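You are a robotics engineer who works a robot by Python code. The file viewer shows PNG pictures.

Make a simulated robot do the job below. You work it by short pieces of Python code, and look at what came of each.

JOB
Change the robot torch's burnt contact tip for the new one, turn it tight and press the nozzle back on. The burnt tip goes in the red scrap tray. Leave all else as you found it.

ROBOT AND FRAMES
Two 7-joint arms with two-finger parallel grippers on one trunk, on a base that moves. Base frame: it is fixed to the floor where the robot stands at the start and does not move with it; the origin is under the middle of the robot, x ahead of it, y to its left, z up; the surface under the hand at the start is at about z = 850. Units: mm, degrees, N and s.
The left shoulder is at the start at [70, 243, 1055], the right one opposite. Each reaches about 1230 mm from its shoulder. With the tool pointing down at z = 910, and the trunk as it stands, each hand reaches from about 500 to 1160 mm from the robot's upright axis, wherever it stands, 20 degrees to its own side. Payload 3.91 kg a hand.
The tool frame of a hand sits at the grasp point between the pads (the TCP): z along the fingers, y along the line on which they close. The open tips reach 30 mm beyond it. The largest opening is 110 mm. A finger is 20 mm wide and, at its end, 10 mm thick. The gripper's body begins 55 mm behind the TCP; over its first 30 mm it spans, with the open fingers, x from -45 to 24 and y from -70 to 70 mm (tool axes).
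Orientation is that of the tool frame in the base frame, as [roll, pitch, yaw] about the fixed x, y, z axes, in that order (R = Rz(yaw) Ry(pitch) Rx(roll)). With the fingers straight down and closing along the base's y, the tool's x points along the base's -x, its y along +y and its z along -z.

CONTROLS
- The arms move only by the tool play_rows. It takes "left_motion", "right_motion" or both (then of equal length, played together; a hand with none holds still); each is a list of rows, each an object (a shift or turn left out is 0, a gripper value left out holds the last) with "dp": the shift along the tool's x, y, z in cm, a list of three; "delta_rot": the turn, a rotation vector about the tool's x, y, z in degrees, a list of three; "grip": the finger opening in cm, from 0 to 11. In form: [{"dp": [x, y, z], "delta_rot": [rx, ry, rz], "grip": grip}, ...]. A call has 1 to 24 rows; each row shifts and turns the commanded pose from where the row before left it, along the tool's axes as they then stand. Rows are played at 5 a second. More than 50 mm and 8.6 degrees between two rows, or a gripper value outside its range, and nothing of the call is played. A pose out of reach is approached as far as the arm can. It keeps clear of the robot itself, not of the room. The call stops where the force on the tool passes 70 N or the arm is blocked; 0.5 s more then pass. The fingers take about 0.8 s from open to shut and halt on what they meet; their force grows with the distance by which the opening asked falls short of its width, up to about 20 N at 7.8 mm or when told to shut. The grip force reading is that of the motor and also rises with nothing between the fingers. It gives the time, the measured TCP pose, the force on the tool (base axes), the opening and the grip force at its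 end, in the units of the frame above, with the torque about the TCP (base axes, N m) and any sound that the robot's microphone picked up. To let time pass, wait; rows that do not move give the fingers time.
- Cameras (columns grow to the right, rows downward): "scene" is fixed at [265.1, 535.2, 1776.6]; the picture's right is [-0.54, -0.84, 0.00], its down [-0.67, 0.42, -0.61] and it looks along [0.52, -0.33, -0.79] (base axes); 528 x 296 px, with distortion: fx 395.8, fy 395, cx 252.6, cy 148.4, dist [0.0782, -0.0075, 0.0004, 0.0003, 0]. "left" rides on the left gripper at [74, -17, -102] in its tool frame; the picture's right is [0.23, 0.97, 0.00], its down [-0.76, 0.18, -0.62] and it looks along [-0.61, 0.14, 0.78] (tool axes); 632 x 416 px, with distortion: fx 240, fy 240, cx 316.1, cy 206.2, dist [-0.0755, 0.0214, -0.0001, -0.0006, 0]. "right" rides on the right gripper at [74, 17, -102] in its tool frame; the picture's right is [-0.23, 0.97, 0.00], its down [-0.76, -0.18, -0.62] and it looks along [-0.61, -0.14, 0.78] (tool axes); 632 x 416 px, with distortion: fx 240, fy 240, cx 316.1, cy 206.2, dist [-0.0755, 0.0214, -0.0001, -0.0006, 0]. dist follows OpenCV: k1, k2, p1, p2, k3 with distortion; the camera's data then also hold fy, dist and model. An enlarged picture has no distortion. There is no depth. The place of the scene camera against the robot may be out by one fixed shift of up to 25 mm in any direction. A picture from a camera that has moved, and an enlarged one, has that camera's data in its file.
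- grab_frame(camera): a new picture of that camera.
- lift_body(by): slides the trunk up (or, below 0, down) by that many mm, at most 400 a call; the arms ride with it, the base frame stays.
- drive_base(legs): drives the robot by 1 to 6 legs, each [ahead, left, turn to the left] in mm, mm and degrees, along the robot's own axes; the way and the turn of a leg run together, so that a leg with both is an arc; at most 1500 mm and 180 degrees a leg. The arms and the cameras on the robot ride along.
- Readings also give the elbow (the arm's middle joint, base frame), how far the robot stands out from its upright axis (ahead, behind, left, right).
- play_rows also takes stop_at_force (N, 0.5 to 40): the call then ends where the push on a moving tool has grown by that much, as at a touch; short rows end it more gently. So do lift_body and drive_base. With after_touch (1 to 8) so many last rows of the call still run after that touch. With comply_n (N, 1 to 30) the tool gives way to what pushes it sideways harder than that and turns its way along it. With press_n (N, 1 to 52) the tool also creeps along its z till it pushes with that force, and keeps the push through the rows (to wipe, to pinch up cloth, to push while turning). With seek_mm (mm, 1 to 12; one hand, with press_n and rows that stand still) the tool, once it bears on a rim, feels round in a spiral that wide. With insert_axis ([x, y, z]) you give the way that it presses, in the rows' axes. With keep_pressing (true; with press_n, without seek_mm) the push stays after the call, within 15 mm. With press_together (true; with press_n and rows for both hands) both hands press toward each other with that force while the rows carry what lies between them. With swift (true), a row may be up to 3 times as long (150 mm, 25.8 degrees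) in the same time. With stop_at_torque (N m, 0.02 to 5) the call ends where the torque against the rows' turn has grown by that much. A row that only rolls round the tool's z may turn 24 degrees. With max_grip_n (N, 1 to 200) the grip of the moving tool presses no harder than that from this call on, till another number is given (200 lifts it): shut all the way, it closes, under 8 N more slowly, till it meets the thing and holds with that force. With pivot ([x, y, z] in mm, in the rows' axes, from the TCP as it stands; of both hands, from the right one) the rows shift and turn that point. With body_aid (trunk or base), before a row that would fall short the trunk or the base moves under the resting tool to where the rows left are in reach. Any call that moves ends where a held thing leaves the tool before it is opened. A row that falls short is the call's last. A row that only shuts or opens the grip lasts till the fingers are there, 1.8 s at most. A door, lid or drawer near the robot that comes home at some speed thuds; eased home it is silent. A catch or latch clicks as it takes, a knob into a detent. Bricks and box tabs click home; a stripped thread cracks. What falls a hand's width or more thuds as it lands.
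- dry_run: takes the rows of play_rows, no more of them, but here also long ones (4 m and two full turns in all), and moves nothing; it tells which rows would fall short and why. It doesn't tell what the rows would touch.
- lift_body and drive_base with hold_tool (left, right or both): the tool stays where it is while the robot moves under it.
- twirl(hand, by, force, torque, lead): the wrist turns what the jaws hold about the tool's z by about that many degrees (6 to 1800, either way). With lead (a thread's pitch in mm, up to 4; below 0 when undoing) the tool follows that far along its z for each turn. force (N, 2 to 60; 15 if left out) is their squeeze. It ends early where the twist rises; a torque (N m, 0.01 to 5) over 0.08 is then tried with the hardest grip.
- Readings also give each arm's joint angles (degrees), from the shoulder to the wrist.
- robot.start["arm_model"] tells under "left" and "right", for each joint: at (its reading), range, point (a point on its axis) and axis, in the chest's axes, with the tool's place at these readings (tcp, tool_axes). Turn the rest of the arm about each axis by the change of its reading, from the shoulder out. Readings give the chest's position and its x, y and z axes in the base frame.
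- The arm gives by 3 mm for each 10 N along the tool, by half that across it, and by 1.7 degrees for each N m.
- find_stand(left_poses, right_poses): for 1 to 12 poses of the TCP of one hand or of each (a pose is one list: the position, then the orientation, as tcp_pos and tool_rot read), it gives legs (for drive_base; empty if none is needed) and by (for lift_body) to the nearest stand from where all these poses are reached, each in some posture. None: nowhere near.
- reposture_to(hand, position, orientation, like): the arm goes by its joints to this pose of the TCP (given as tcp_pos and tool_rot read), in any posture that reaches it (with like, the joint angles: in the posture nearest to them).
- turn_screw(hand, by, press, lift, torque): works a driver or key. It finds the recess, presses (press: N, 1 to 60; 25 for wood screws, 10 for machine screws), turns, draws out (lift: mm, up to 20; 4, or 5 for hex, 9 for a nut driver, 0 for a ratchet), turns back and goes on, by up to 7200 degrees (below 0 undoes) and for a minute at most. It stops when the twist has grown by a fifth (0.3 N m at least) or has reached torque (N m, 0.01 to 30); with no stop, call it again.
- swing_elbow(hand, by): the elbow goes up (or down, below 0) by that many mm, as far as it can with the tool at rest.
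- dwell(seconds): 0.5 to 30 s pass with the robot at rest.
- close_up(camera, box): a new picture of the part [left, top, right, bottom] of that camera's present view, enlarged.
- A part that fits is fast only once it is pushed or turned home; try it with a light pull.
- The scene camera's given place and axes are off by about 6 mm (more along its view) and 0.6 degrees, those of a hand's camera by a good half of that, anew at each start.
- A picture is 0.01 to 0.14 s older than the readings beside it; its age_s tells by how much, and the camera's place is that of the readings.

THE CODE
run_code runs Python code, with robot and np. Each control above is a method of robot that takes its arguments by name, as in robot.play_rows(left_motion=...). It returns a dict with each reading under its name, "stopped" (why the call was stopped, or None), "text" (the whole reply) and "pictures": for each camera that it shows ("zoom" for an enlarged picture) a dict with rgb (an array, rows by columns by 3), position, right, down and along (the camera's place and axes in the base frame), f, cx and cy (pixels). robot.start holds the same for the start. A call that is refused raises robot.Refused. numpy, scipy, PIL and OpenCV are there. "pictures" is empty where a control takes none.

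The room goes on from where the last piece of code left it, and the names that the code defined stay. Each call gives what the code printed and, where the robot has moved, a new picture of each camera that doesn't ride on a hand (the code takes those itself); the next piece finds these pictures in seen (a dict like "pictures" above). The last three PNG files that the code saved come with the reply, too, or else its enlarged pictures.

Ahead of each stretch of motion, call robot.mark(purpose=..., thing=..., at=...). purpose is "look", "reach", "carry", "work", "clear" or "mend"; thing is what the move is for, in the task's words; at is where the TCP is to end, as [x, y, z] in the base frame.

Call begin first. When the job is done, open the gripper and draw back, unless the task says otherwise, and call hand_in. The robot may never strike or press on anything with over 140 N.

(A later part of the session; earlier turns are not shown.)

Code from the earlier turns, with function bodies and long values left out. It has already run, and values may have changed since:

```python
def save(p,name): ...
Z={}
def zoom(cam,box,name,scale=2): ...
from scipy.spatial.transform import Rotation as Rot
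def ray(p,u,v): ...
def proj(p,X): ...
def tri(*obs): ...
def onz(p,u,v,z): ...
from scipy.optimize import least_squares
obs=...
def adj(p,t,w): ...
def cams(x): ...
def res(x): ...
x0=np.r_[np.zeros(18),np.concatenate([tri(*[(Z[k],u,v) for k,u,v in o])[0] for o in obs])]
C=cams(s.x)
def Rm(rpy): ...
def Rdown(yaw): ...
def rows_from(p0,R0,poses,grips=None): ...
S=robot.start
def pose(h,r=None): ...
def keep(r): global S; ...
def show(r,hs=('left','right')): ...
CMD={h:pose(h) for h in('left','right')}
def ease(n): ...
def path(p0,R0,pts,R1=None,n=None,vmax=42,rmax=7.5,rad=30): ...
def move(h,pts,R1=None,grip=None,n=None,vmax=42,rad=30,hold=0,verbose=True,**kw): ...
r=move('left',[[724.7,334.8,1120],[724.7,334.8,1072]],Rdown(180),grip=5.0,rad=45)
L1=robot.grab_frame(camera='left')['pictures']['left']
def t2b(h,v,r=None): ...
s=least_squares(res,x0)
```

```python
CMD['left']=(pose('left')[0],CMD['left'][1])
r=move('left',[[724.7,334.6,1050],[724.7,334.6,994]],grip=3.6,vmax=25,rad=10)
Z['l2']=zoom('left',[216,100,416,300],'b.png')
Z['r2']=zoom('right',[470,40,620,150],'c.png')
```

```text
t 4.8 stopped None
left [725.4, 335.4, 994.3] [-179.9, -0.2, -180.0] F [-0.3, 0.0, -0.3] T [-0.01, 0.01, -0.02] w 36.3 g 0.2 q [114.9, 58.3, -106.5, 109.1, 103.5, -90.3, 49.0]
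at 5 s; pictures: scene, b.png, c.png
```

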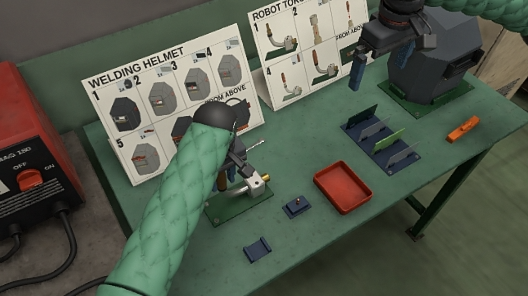

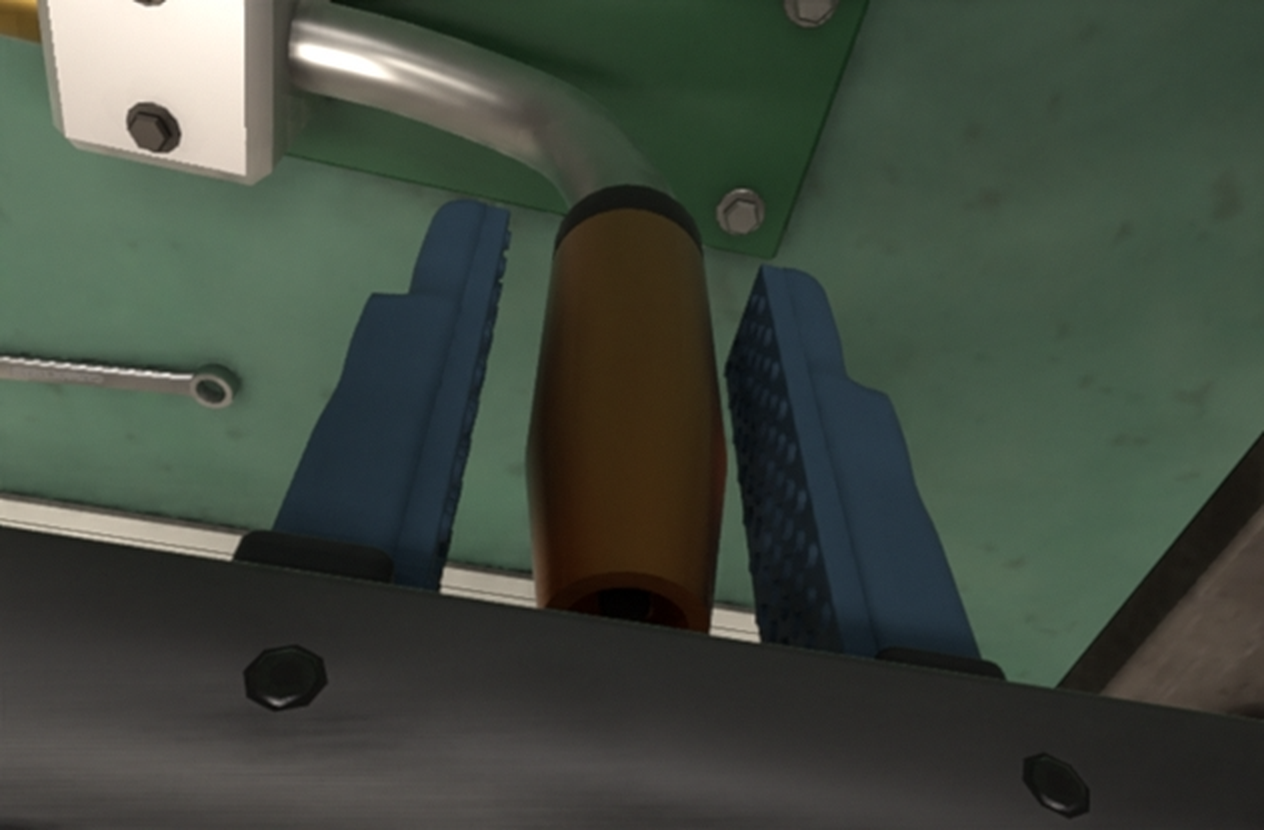

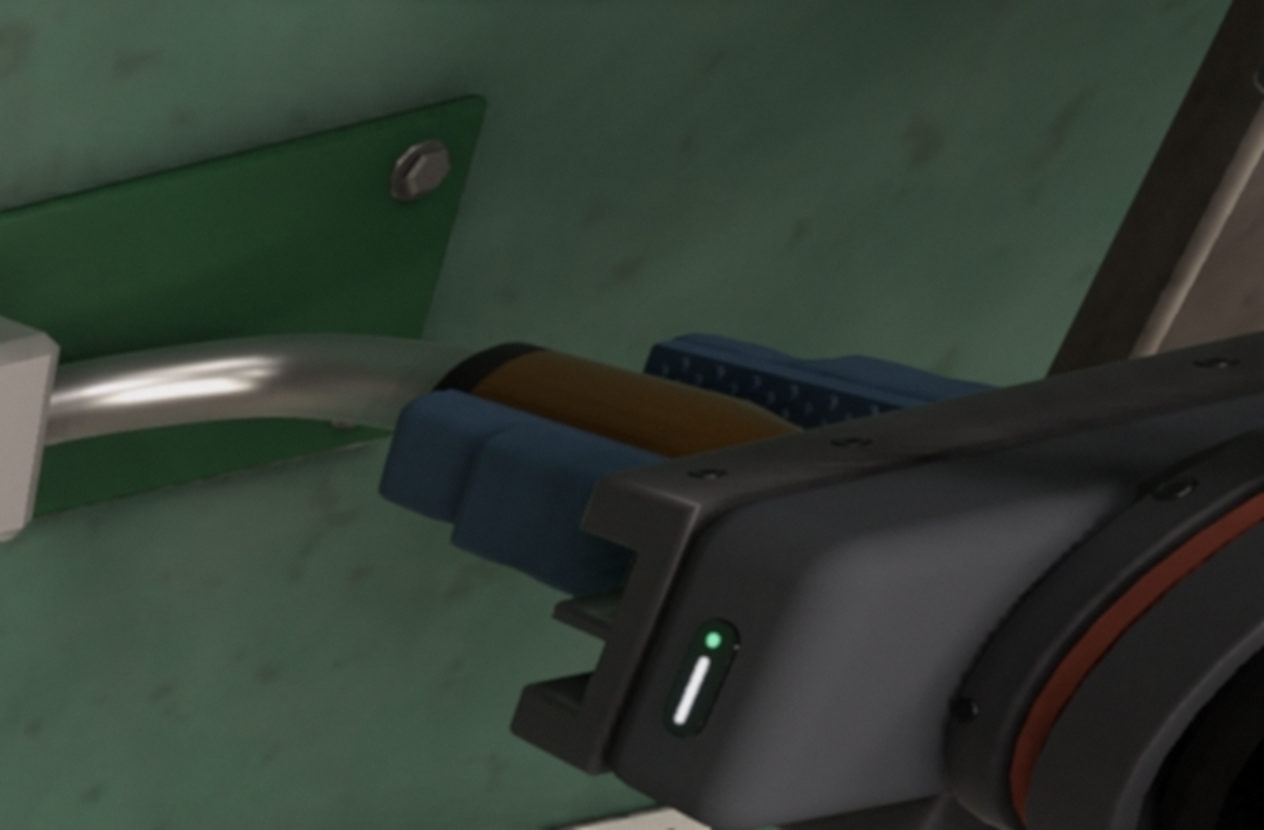

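```python
def grip(h,g,n=3,**kw):
    r=keep(robot.play_rows(**{h+'_motion':[{'grip':g}]+[{}]*(n-1)},**kw)); show(r,(h,)); return r
r=grip('left',0.0,3); print(r['text'])
Z['l3']=zoom('left',[216,100,416,300],'b.png')
```

```text
t 5.7 stopped None
left [724.7, 335.4, 993.4] [179.8, -0.1, -179.9] F [-2.6, 1.4, -0.2] T [0.09, -0.01, -0.02] w 25.3 g 19.9 q [115.0, 58.3, -106.6, 109.1, 103.2, -90.4, 49.0]
clock: 5.7
left_tcp_pos: [724.7, 335.4, 993.4]
left_tool_rot: [179.8, -0.1, -179.9]
left_contact_force: [-2.6, 1.4, -0.2]
left_mean force: [-1.43, 0.92, 0.08]
left_torque: [0.09, -0.01, -0.02]
left_width: 25.3
left_gripper_force: 19.9
left_joint angles: [115.0, 58.3, -106.6, 109.1, 103.2, -90.4, 49.0]
left_elbow: [357.2, 682.9, 1178.5]
right_tcp_pos: [641.2, 10.3, 1242.2]
right_tool_rot: [-180.0, -0.1, -180.0]
right_contact_force: [0.1, -0.2, -0.4]
right_mean force: [-0.27, -0.15, -0.06]
right_torque: [-0.03, -0.01, -0.03]
right_width: 109.8
right_gripper_force: 0.0
right_joint angles: [106.4, 24.2, -66.9, 100.7, -68.2, 115.2, -95.5]
right_elbow: [554.7, -433.3, 1214.6]
left joints allow a turn about the tool's z of: [220.0, -120.0]
trunk travel left (down, up): [-500.0, 440.0]
robot x, y, heading: [-1.1, -0.2, -0.0]
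stands out: [782.0, 270.0, 778.0, 518.0]
chest position: [9.4, 1.4, 1055.1]
chest axes: [[1.0, 0.0001, -0.0092], [-0.0001, 1.0, -0.0026], [0.0092, 0.0026, 1.0]]
at 6 s; pictures: scene, b.png
```

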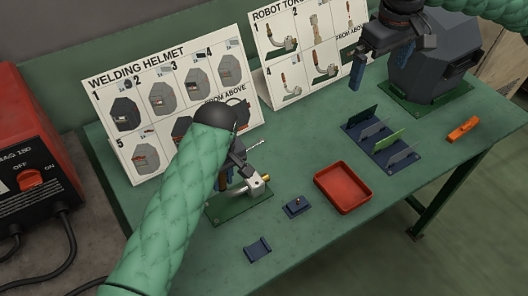

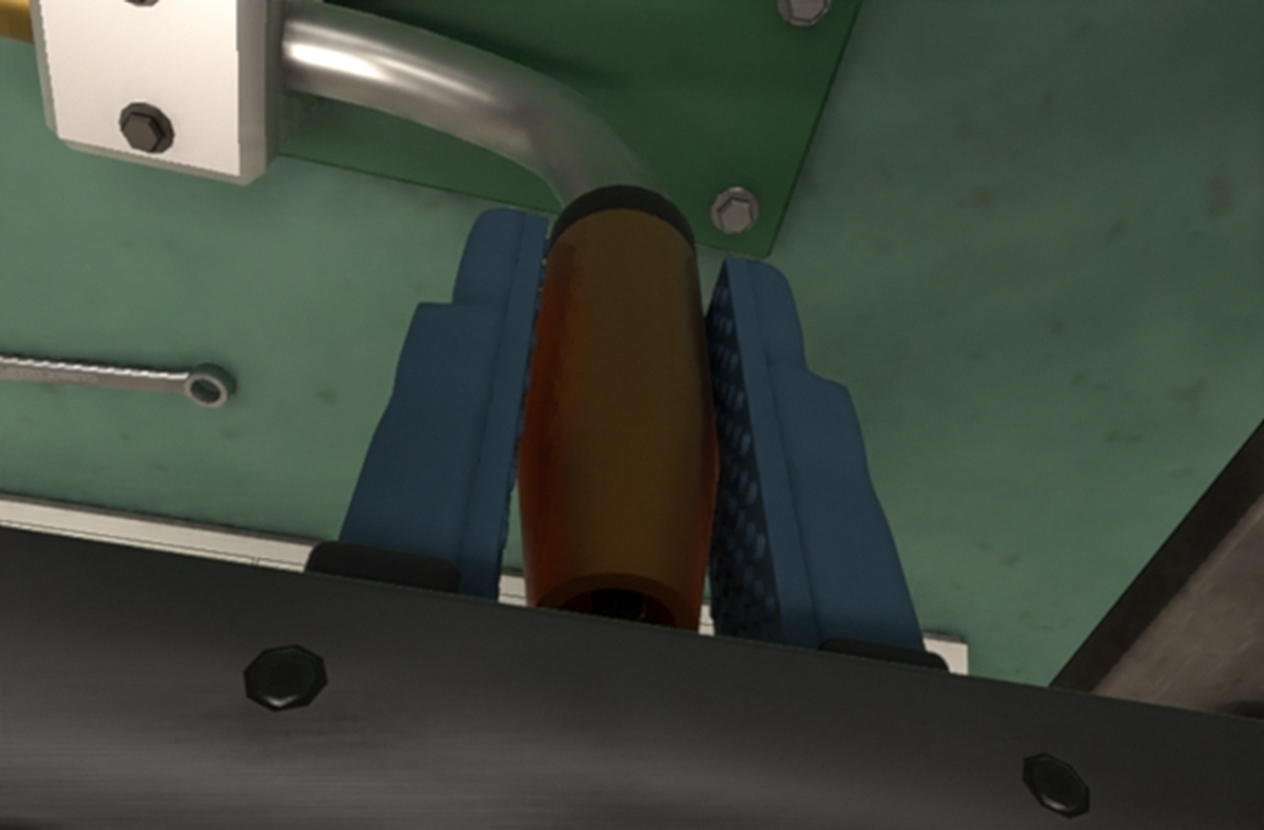

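```python
NOZ=pose('left'); NOZ_PIC=Z['l3']
robot.mark(purpose='work',thing='nozzle',at=[724.7,335.4,1090])
CMD['left']=(NOZ[0],CMD['left'][1])
r=move('left',[NOZ[0]+[0,0,22]],n=8,stop_at_force=38); print(r['text'])
Z['l4']=zoom('left',[216,100,416,300],'b.png')
```

```text
t 7.5 stopped None
left [724.9, 335.1, 1012.6] [179.8, -0.2, -179.9] F [-2.5, 1.3, -6.0] T [0.07, 0.07, 0.05] w 24.6 g 20.5 q [115.8, 58.1, -105.5, 108.6, 104.3, -92.1, 48.9]
clock: 7.5
left_tcp_pos: [724.9, 335.1, 1012.6]
left_tool_rot: [179.8, -0.2, -179.9]
left_contact_force: [-2.5, 1.3, -6.0]
left_torque: [0.07, 0.07, 0.05]
left_width: 24.6
left_gripper_force: 20.5
left_joint angles: [115.8, 58.1, -105.5, 108.6, 104.3, -92.1, 48.9]
left_elbow: [361.0, 683.0, 1181.0]
right_tcp_pos: [641.7, 10.5, 1241.7]
right_tool_rot: [-179.9, -0.1, -180.0]
right_contact_force: [-0.8, -0.4, -0.4]
right_torque: [0.01, -0.03, 0.01]
right_width: 109.8
right_gripper_force: 0.0
right_joint angles: [106.4, 24.2, -66.9, 100.7, -68.2, 115.2, -95.5]
right_elbow: [554.7, -433.3, 1214.6]
left joints allow a turn about the tool's z of: [220.0, -120.0]
trunk travel left (down, up): [-500.0, 440.0]
robot x, y, heading: [-1.1, -0.2, -0.0]
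stands out: [783.0, 270.0, 777.0, 517.0]
chest position: [10.2, 1.6, 1054.9]
chest axes: [[0.9999, 0.0, -0.01], [-0.0001, 1.0, -0.0028], [0.01, 0.0028, 0.9999]]
at 8 s; pictures: scene, b.png
```

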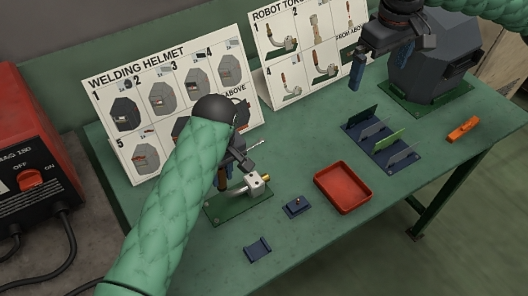

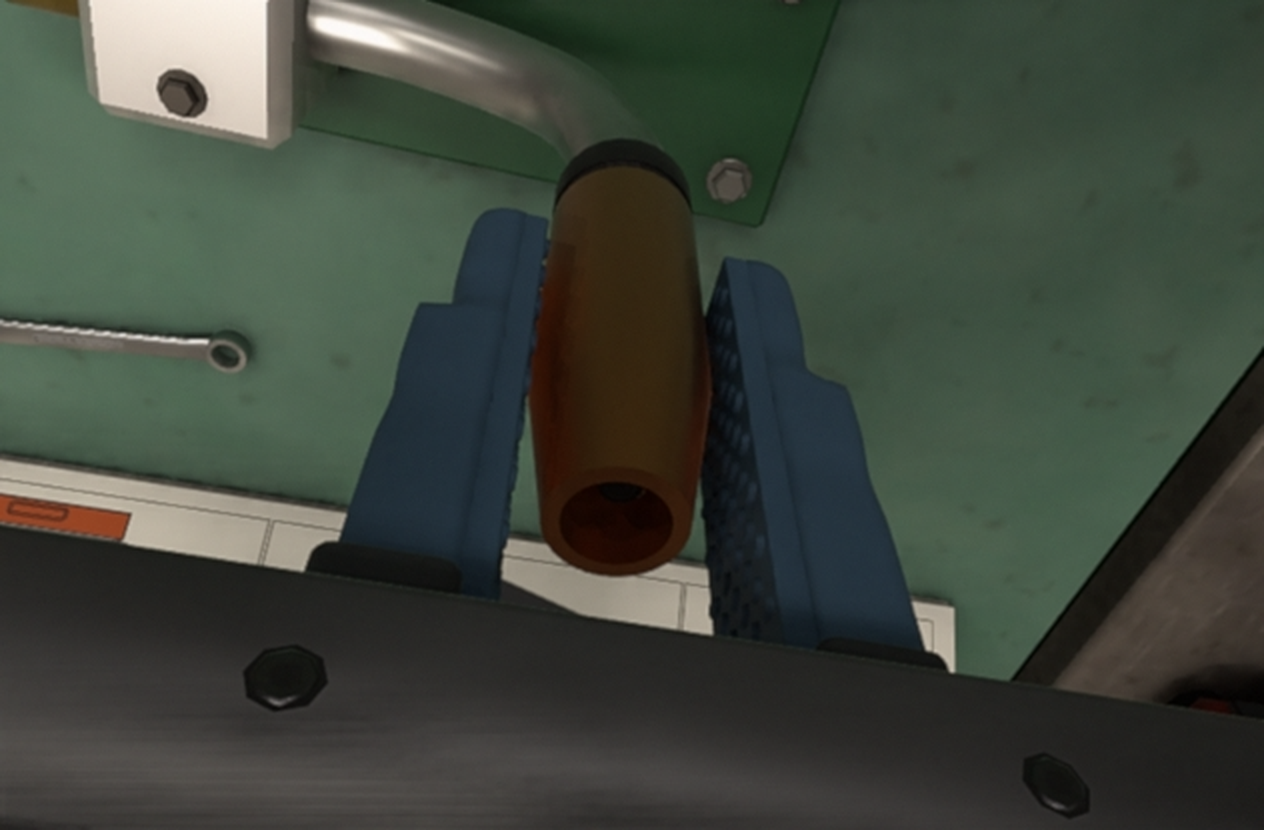

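```python
Z['r3']=zoom('right',[470,40,620,150],'a.png')
Z['s2']=zoom('scene',[195,155,283,228],'b.png')
Z['l5']=zoom('left',[276,110,356,170],'c.png')
print(onz(Z['l4'],616,521,1028), [ (z,onz(Z['l4'],616,521,z)) for z in (1026,1030,1032,1034)])
```

```text
[ 729.68  333.87 1028.  ] [(1026, array([ 731.5 ,  334.26, 1026.  ])), (1030, array([ 727.85,  333.48, 1030.  ])), (1032, array([ 726.03,  333.09, 1032.  ])), (1034, array([ 724.2,  332.7, 1034. ]))]
at 8 s; pictures: a.png, b.png, c.png
```

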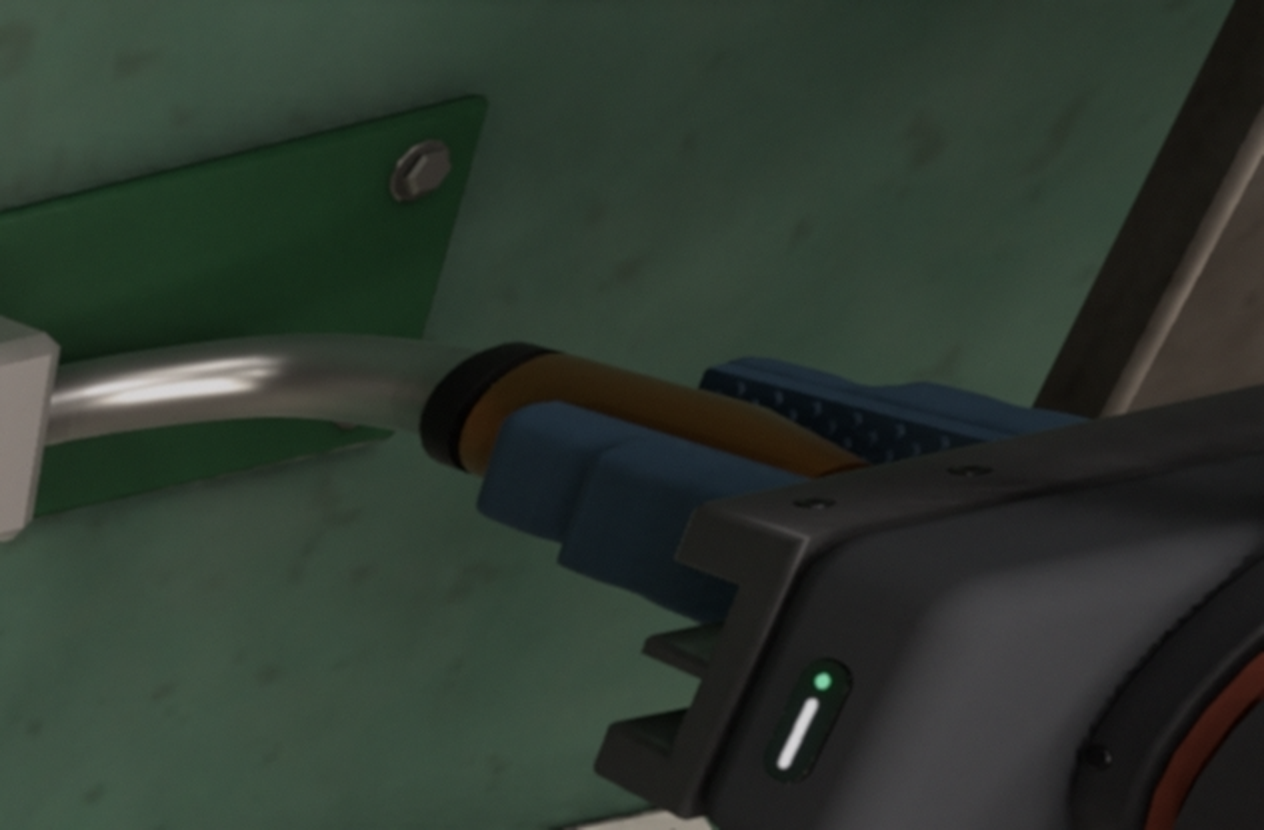

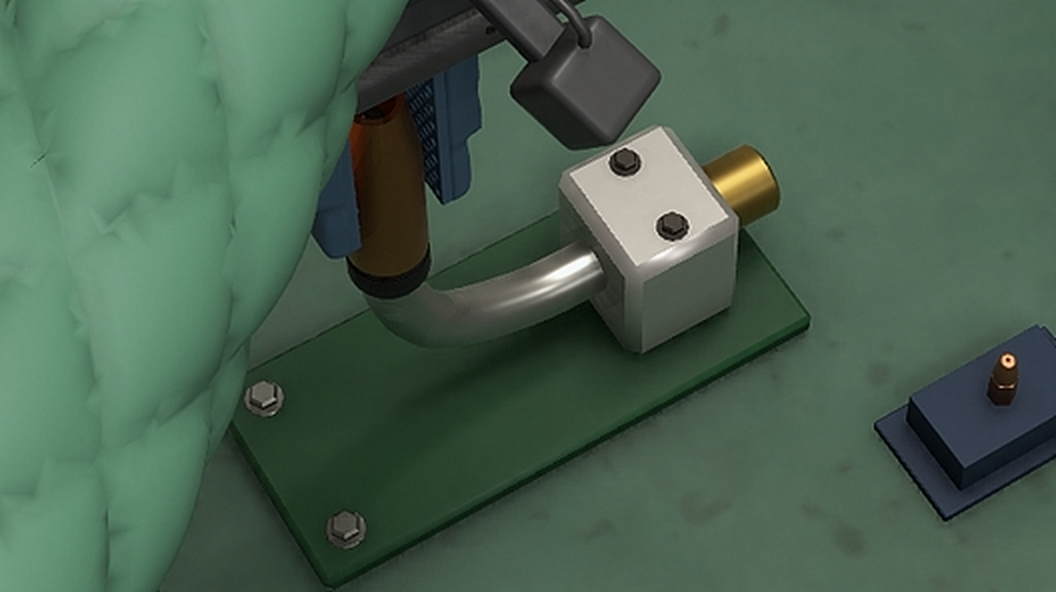

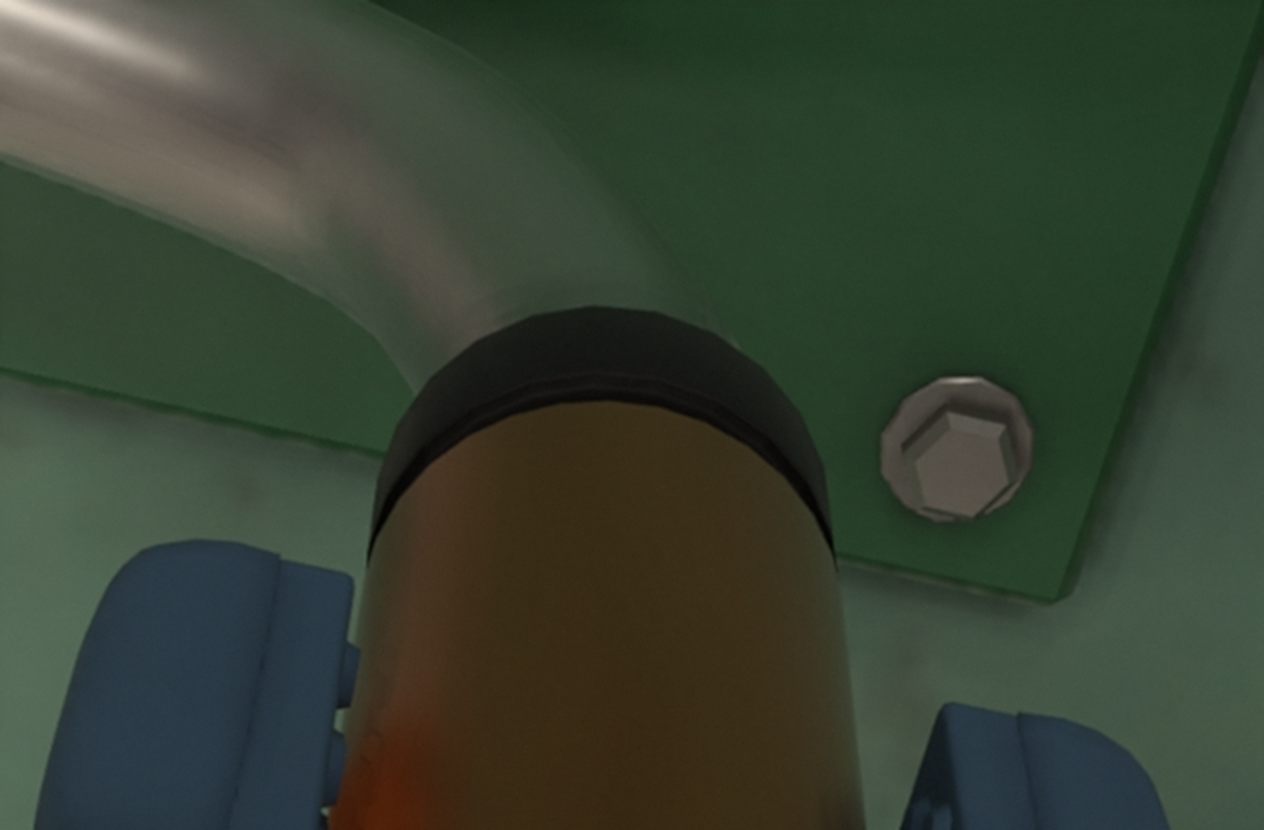

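```python
r=move('left',[NOZ[0]+[0,0,32]],n=5); print(r['text'].split('right_tcp')[0])
Z['l6']=zoom('left',[216,100,416,300],'b.png')
Z['r4']=zoom('right',[470,40,620,150],'a.png')
```

```text
t 8.7 stopped None
left [724.0, 334.8, 1024.6] [179.8, 0.1, -180.0] F [1.5, 0.6, -6.1] T [0.09, -0.09, -0.01] w 24.6 g 19.9 q [117.1, 58.0, -106.0, 108.4, 104.9, -92.3, 48.8]
clock: 8.7
left_tcp_pos: [724.0, 334.8, 1024.6]
left_tool_rot: [179.8, 0.1, -180.0]
left_contact_force: [1.5, 0.6, -6.1]
left_torque: [0.09, -0.09, -0.01]
left_width: 24.6
left_gripper_force: 19.9
left_joint angles: [117.1, 58.0, -106.0, 108.4, 104.9, -92.3, 48.8]
left_elbow: [354.3, 682.6, 1188.1]
at 9 s; pictures: scene, b.png, a.png
```

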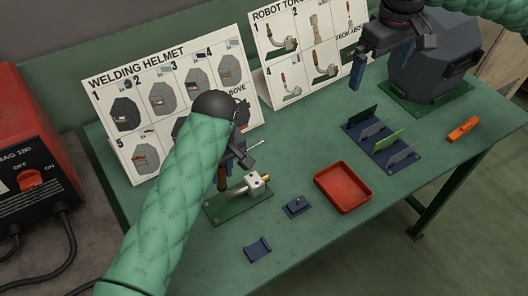

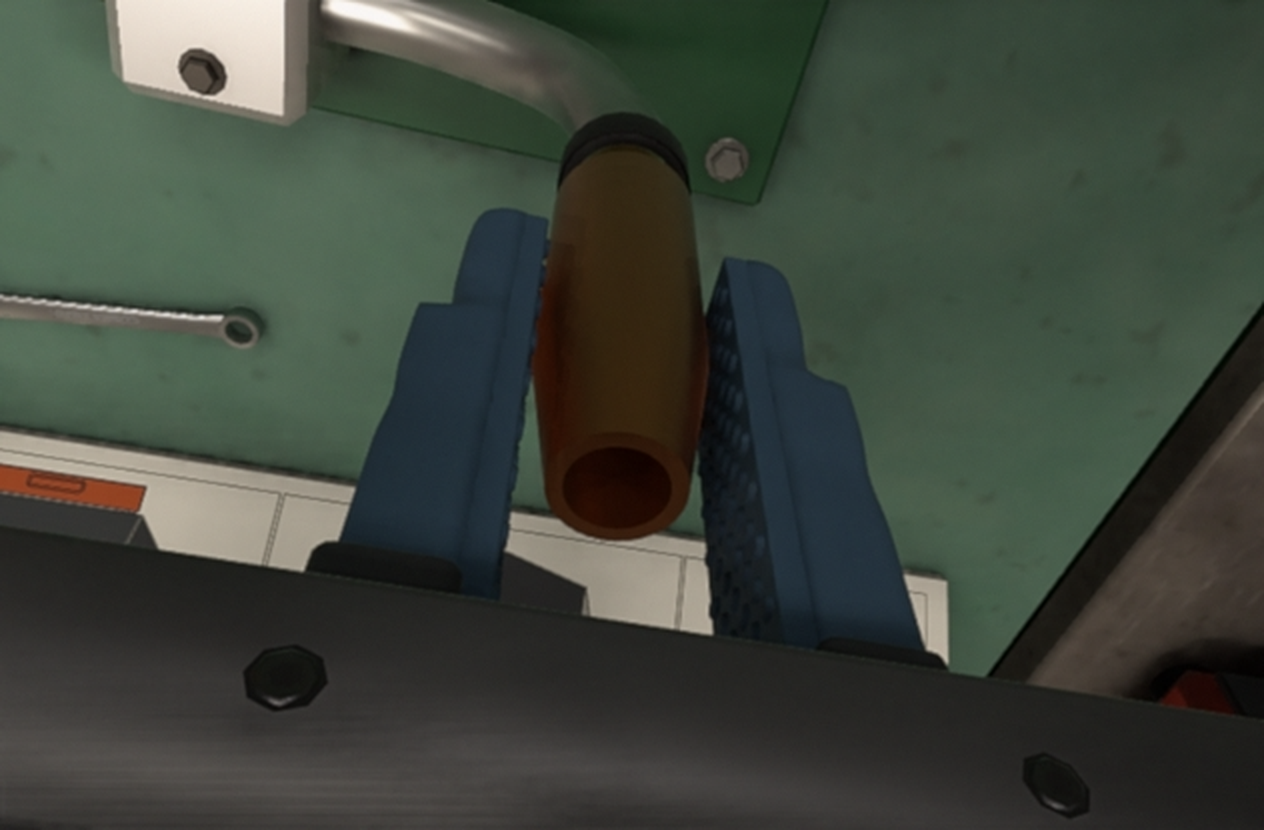

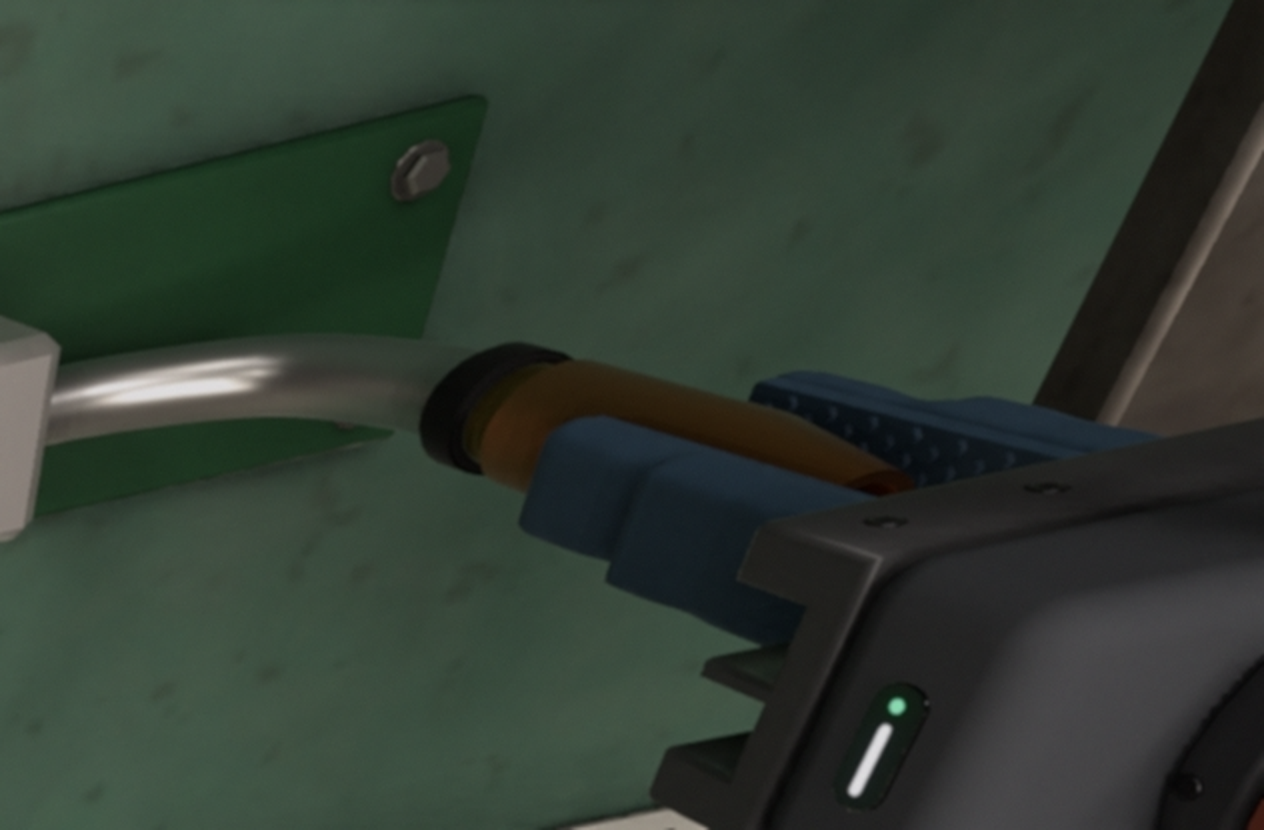

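```python
for k,u,v in (('l6',617,486),):
    print([(z,onz(Z[k],u,v,z)) for z in (1034,1036,1038,1040)])
robot.mark(purpose='mend',thing='nozzle',at=[724.7,335.3,993])
p0,R0=CMD['left']
ps=[(p0,R0)]*2+path(p0,R0,[[724.7,335.3,993]],n=5)
r=keep(robot.play_rows(left_motion=rows_from(p0,R0,ps,[3.2]*len(ps)))); CMD['left']=ps[-1]; show(r,('left',))
r=grip('left',0.0,3)
Z['l7']=zoom('left',[216,100,416,300],'b.png')
Z['r5']=zoom('right',[470,40,620,150],'a.png')
```

```text
[(1034, array([ 729.71,  334.48, 1034.  ])), (1036, array([ 727.98,  334.12, 1036.  ])), (1038, array([ 726.25,  333.76, 1038.  ])), (1040, array([ 724.53,  333.39, 1040.  ]))]
t 11.5 stopped None
left [726.3, 334.7, 994.0] [179.8, -0.2, 180.0] F [0.1, -0.4, 0.2] T [0.02, -0.03, -0.01] w 31.9 g 0.0 q [114.7, 58.4, -106.3, 109.0, 103.2, -90.5, 48.9]
t 12.4 stopped None
left [726.0, 335.1, 994.2] [179.9, -0.2, 180.0] F [0.1, 0.1, 0.6] T [-0.01, 0.06, 0.0] w 24.9 g 20.1 q [114.7, 58.4, -106.2, 109.0, 103.3, -90.6, 48.9]
at 12 s; pictures: scene, b.png, a.png
```

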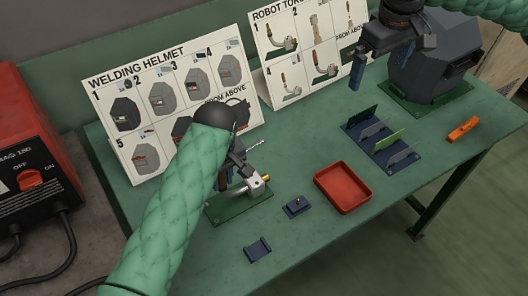

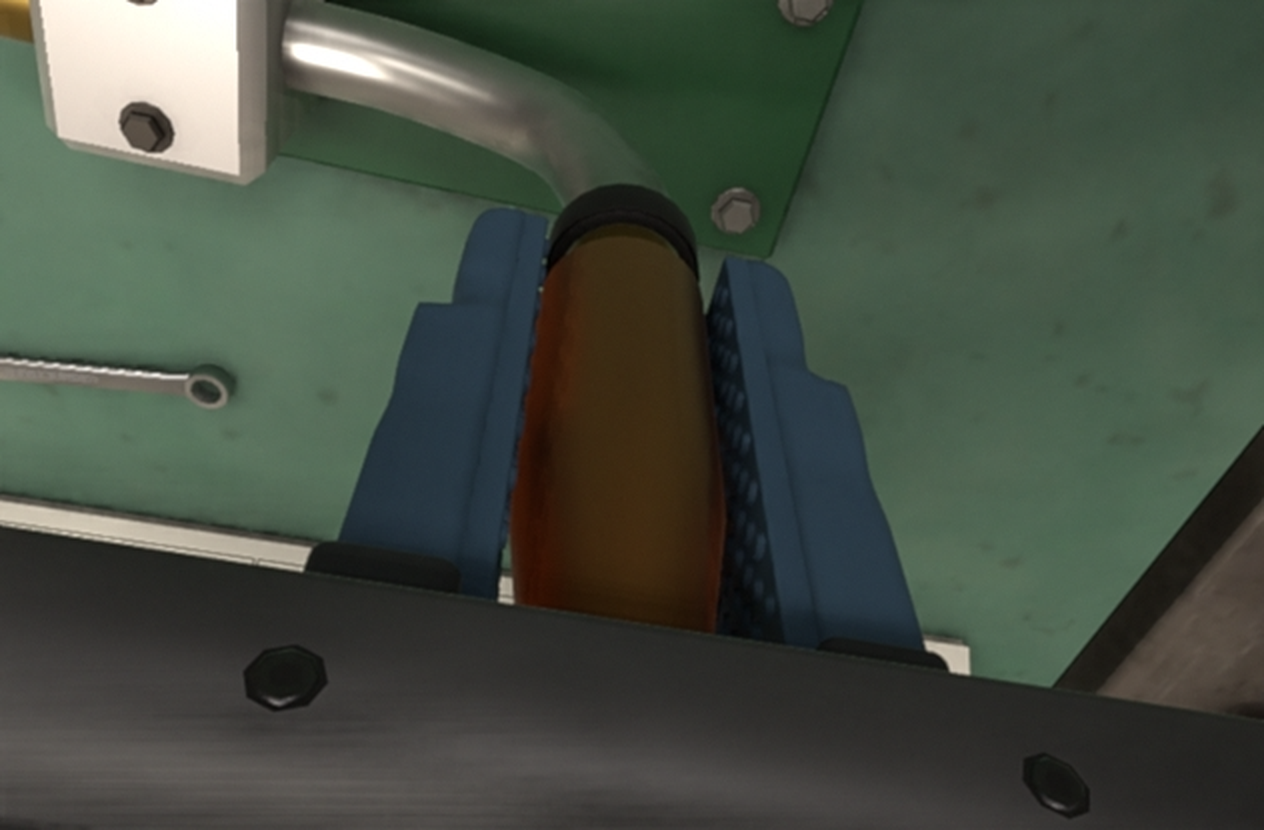

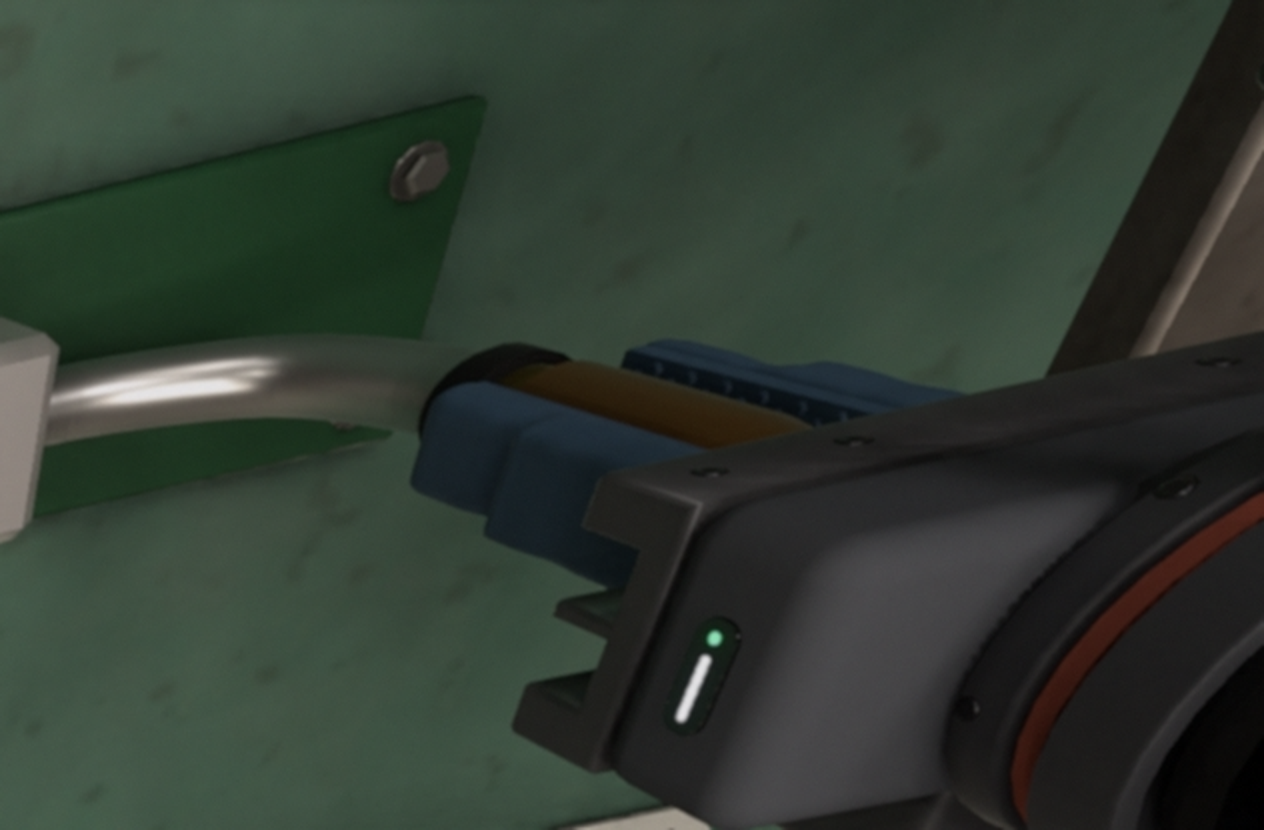

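```python
NOZ2=pose('left')
robot.mark(purpose='work',thing='nozzle',at=[725,335.2,1090])
r=move('left',[CMD['left'][0]+[0,0,24]],n=7); print(r['text'].split('right_tcp')[0])
Z['l8']=zoom('left',[216,100,416,300],'b.png')
Z['r6']=zoom('right',[470,40,620,150],'a.png')
```

```text
t 14.1 stopped None
left [726.0, 333.9, 1016.3] [179.9, -0.2, 180.0] F [0.2, -0.1, -0.5] T [0.02, 0.02, 0.01] w 24.9 g 19.8 q [116.6, 57.9, -106.1, 108.2, 104.9, -92.0, 48.6]
clock: 14.1
left_tcp_pos: [726.0, 333.9, 1016.3]
left_tool_rot: [179.9, -0.2, 180.0]
left_contact_force: [0.2, -0.1, -0.5]
left_torque: [0.02, 0.02, 0.01]
left_width: 24.9
left_gripper_force: 19.8
left_joint angles: [116.6, 57.9, -106.1, 108.2, 104.9, -92.0, 48.6]
left_elbow: [359.7, 682.0, 1185.3]
at 14 s; pictures: scene, b.png, a.png
```

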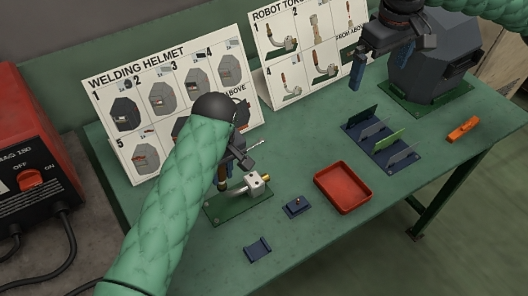

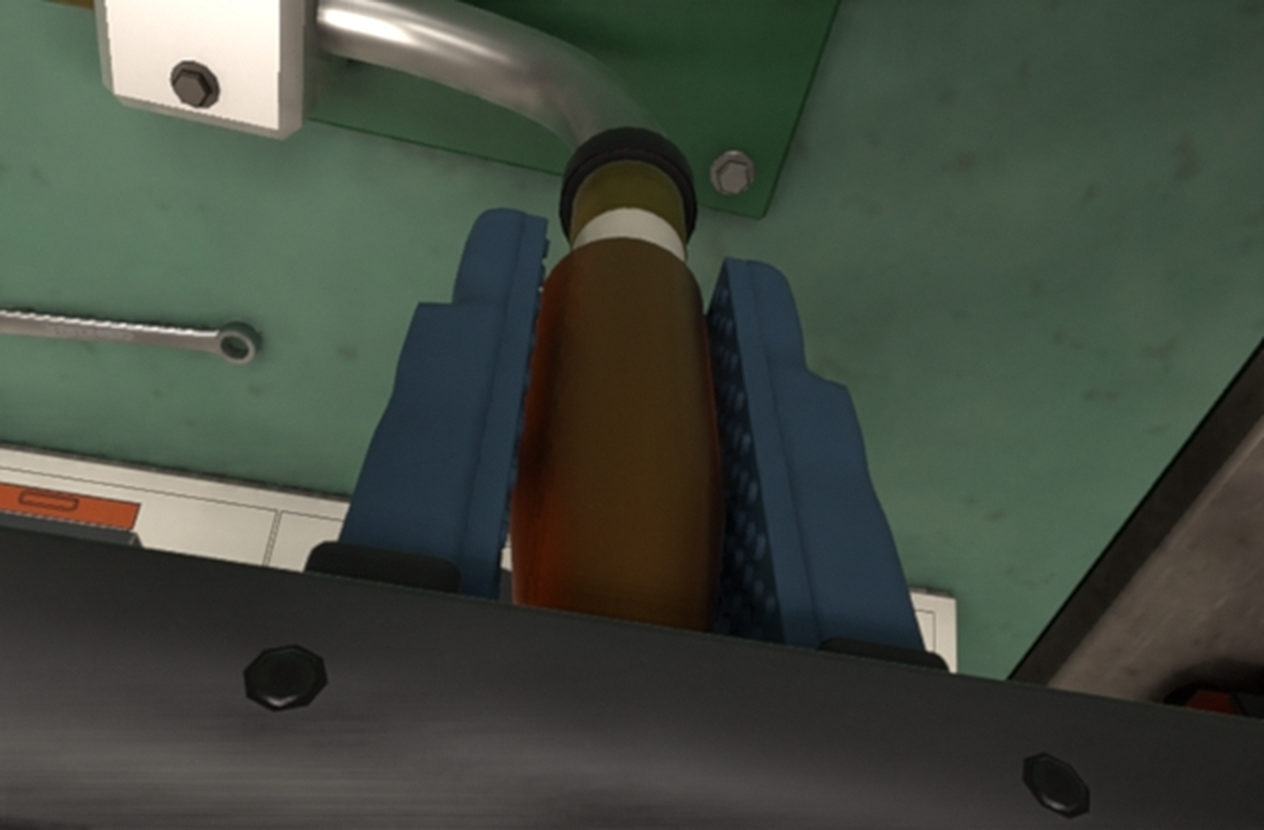

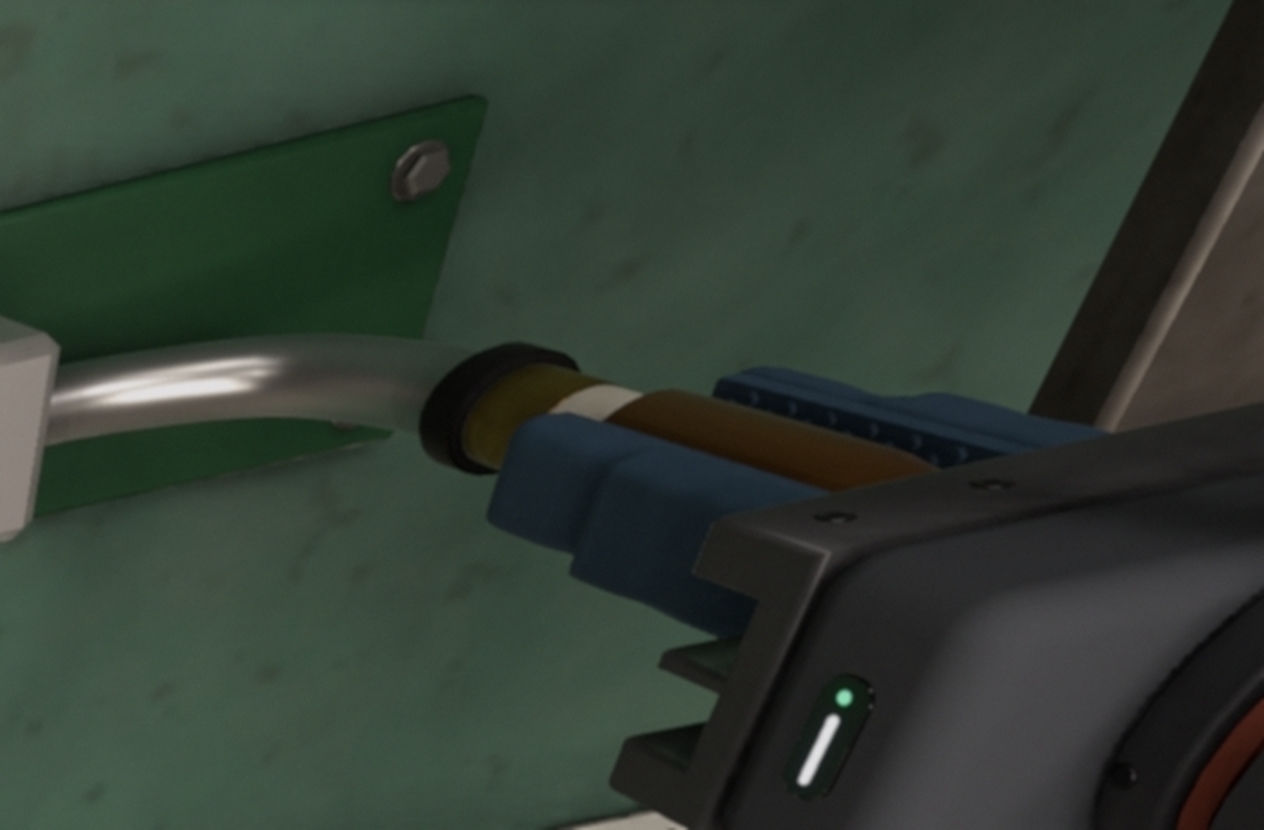

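```python
robot.mark(purpose='carry',thing='nozzle',at=[725,335.2,1078])
r=move('left',[CMD['left'][0]+[0,0,60]],n=7)
NOZ_UP=pose('left'); NOZ_UP_CMD=CMD['left']
Z['l9']=zoom('left',[256,80,376,200],'b.png')
Z['r7']=zoom('right',[490,60,610,140],'a.png')
Z['s3']=zoom('scene',[195,155,283,228],'c.png')
```

```text
t 15.7 stopped None
left [725.7, 335.8, 1077.4] [179.9, -0.2, 180.0] F [-0.5, 0.7, -0.9] T [-0.01, 0.0, 0.0] w 24.9 g 20.4 q [119.3, 57.0, -103.7, 106.0, 107.8, -96.3, 48.1]
at 16 s; pictures: scene, b.png, a.png, c.png
```

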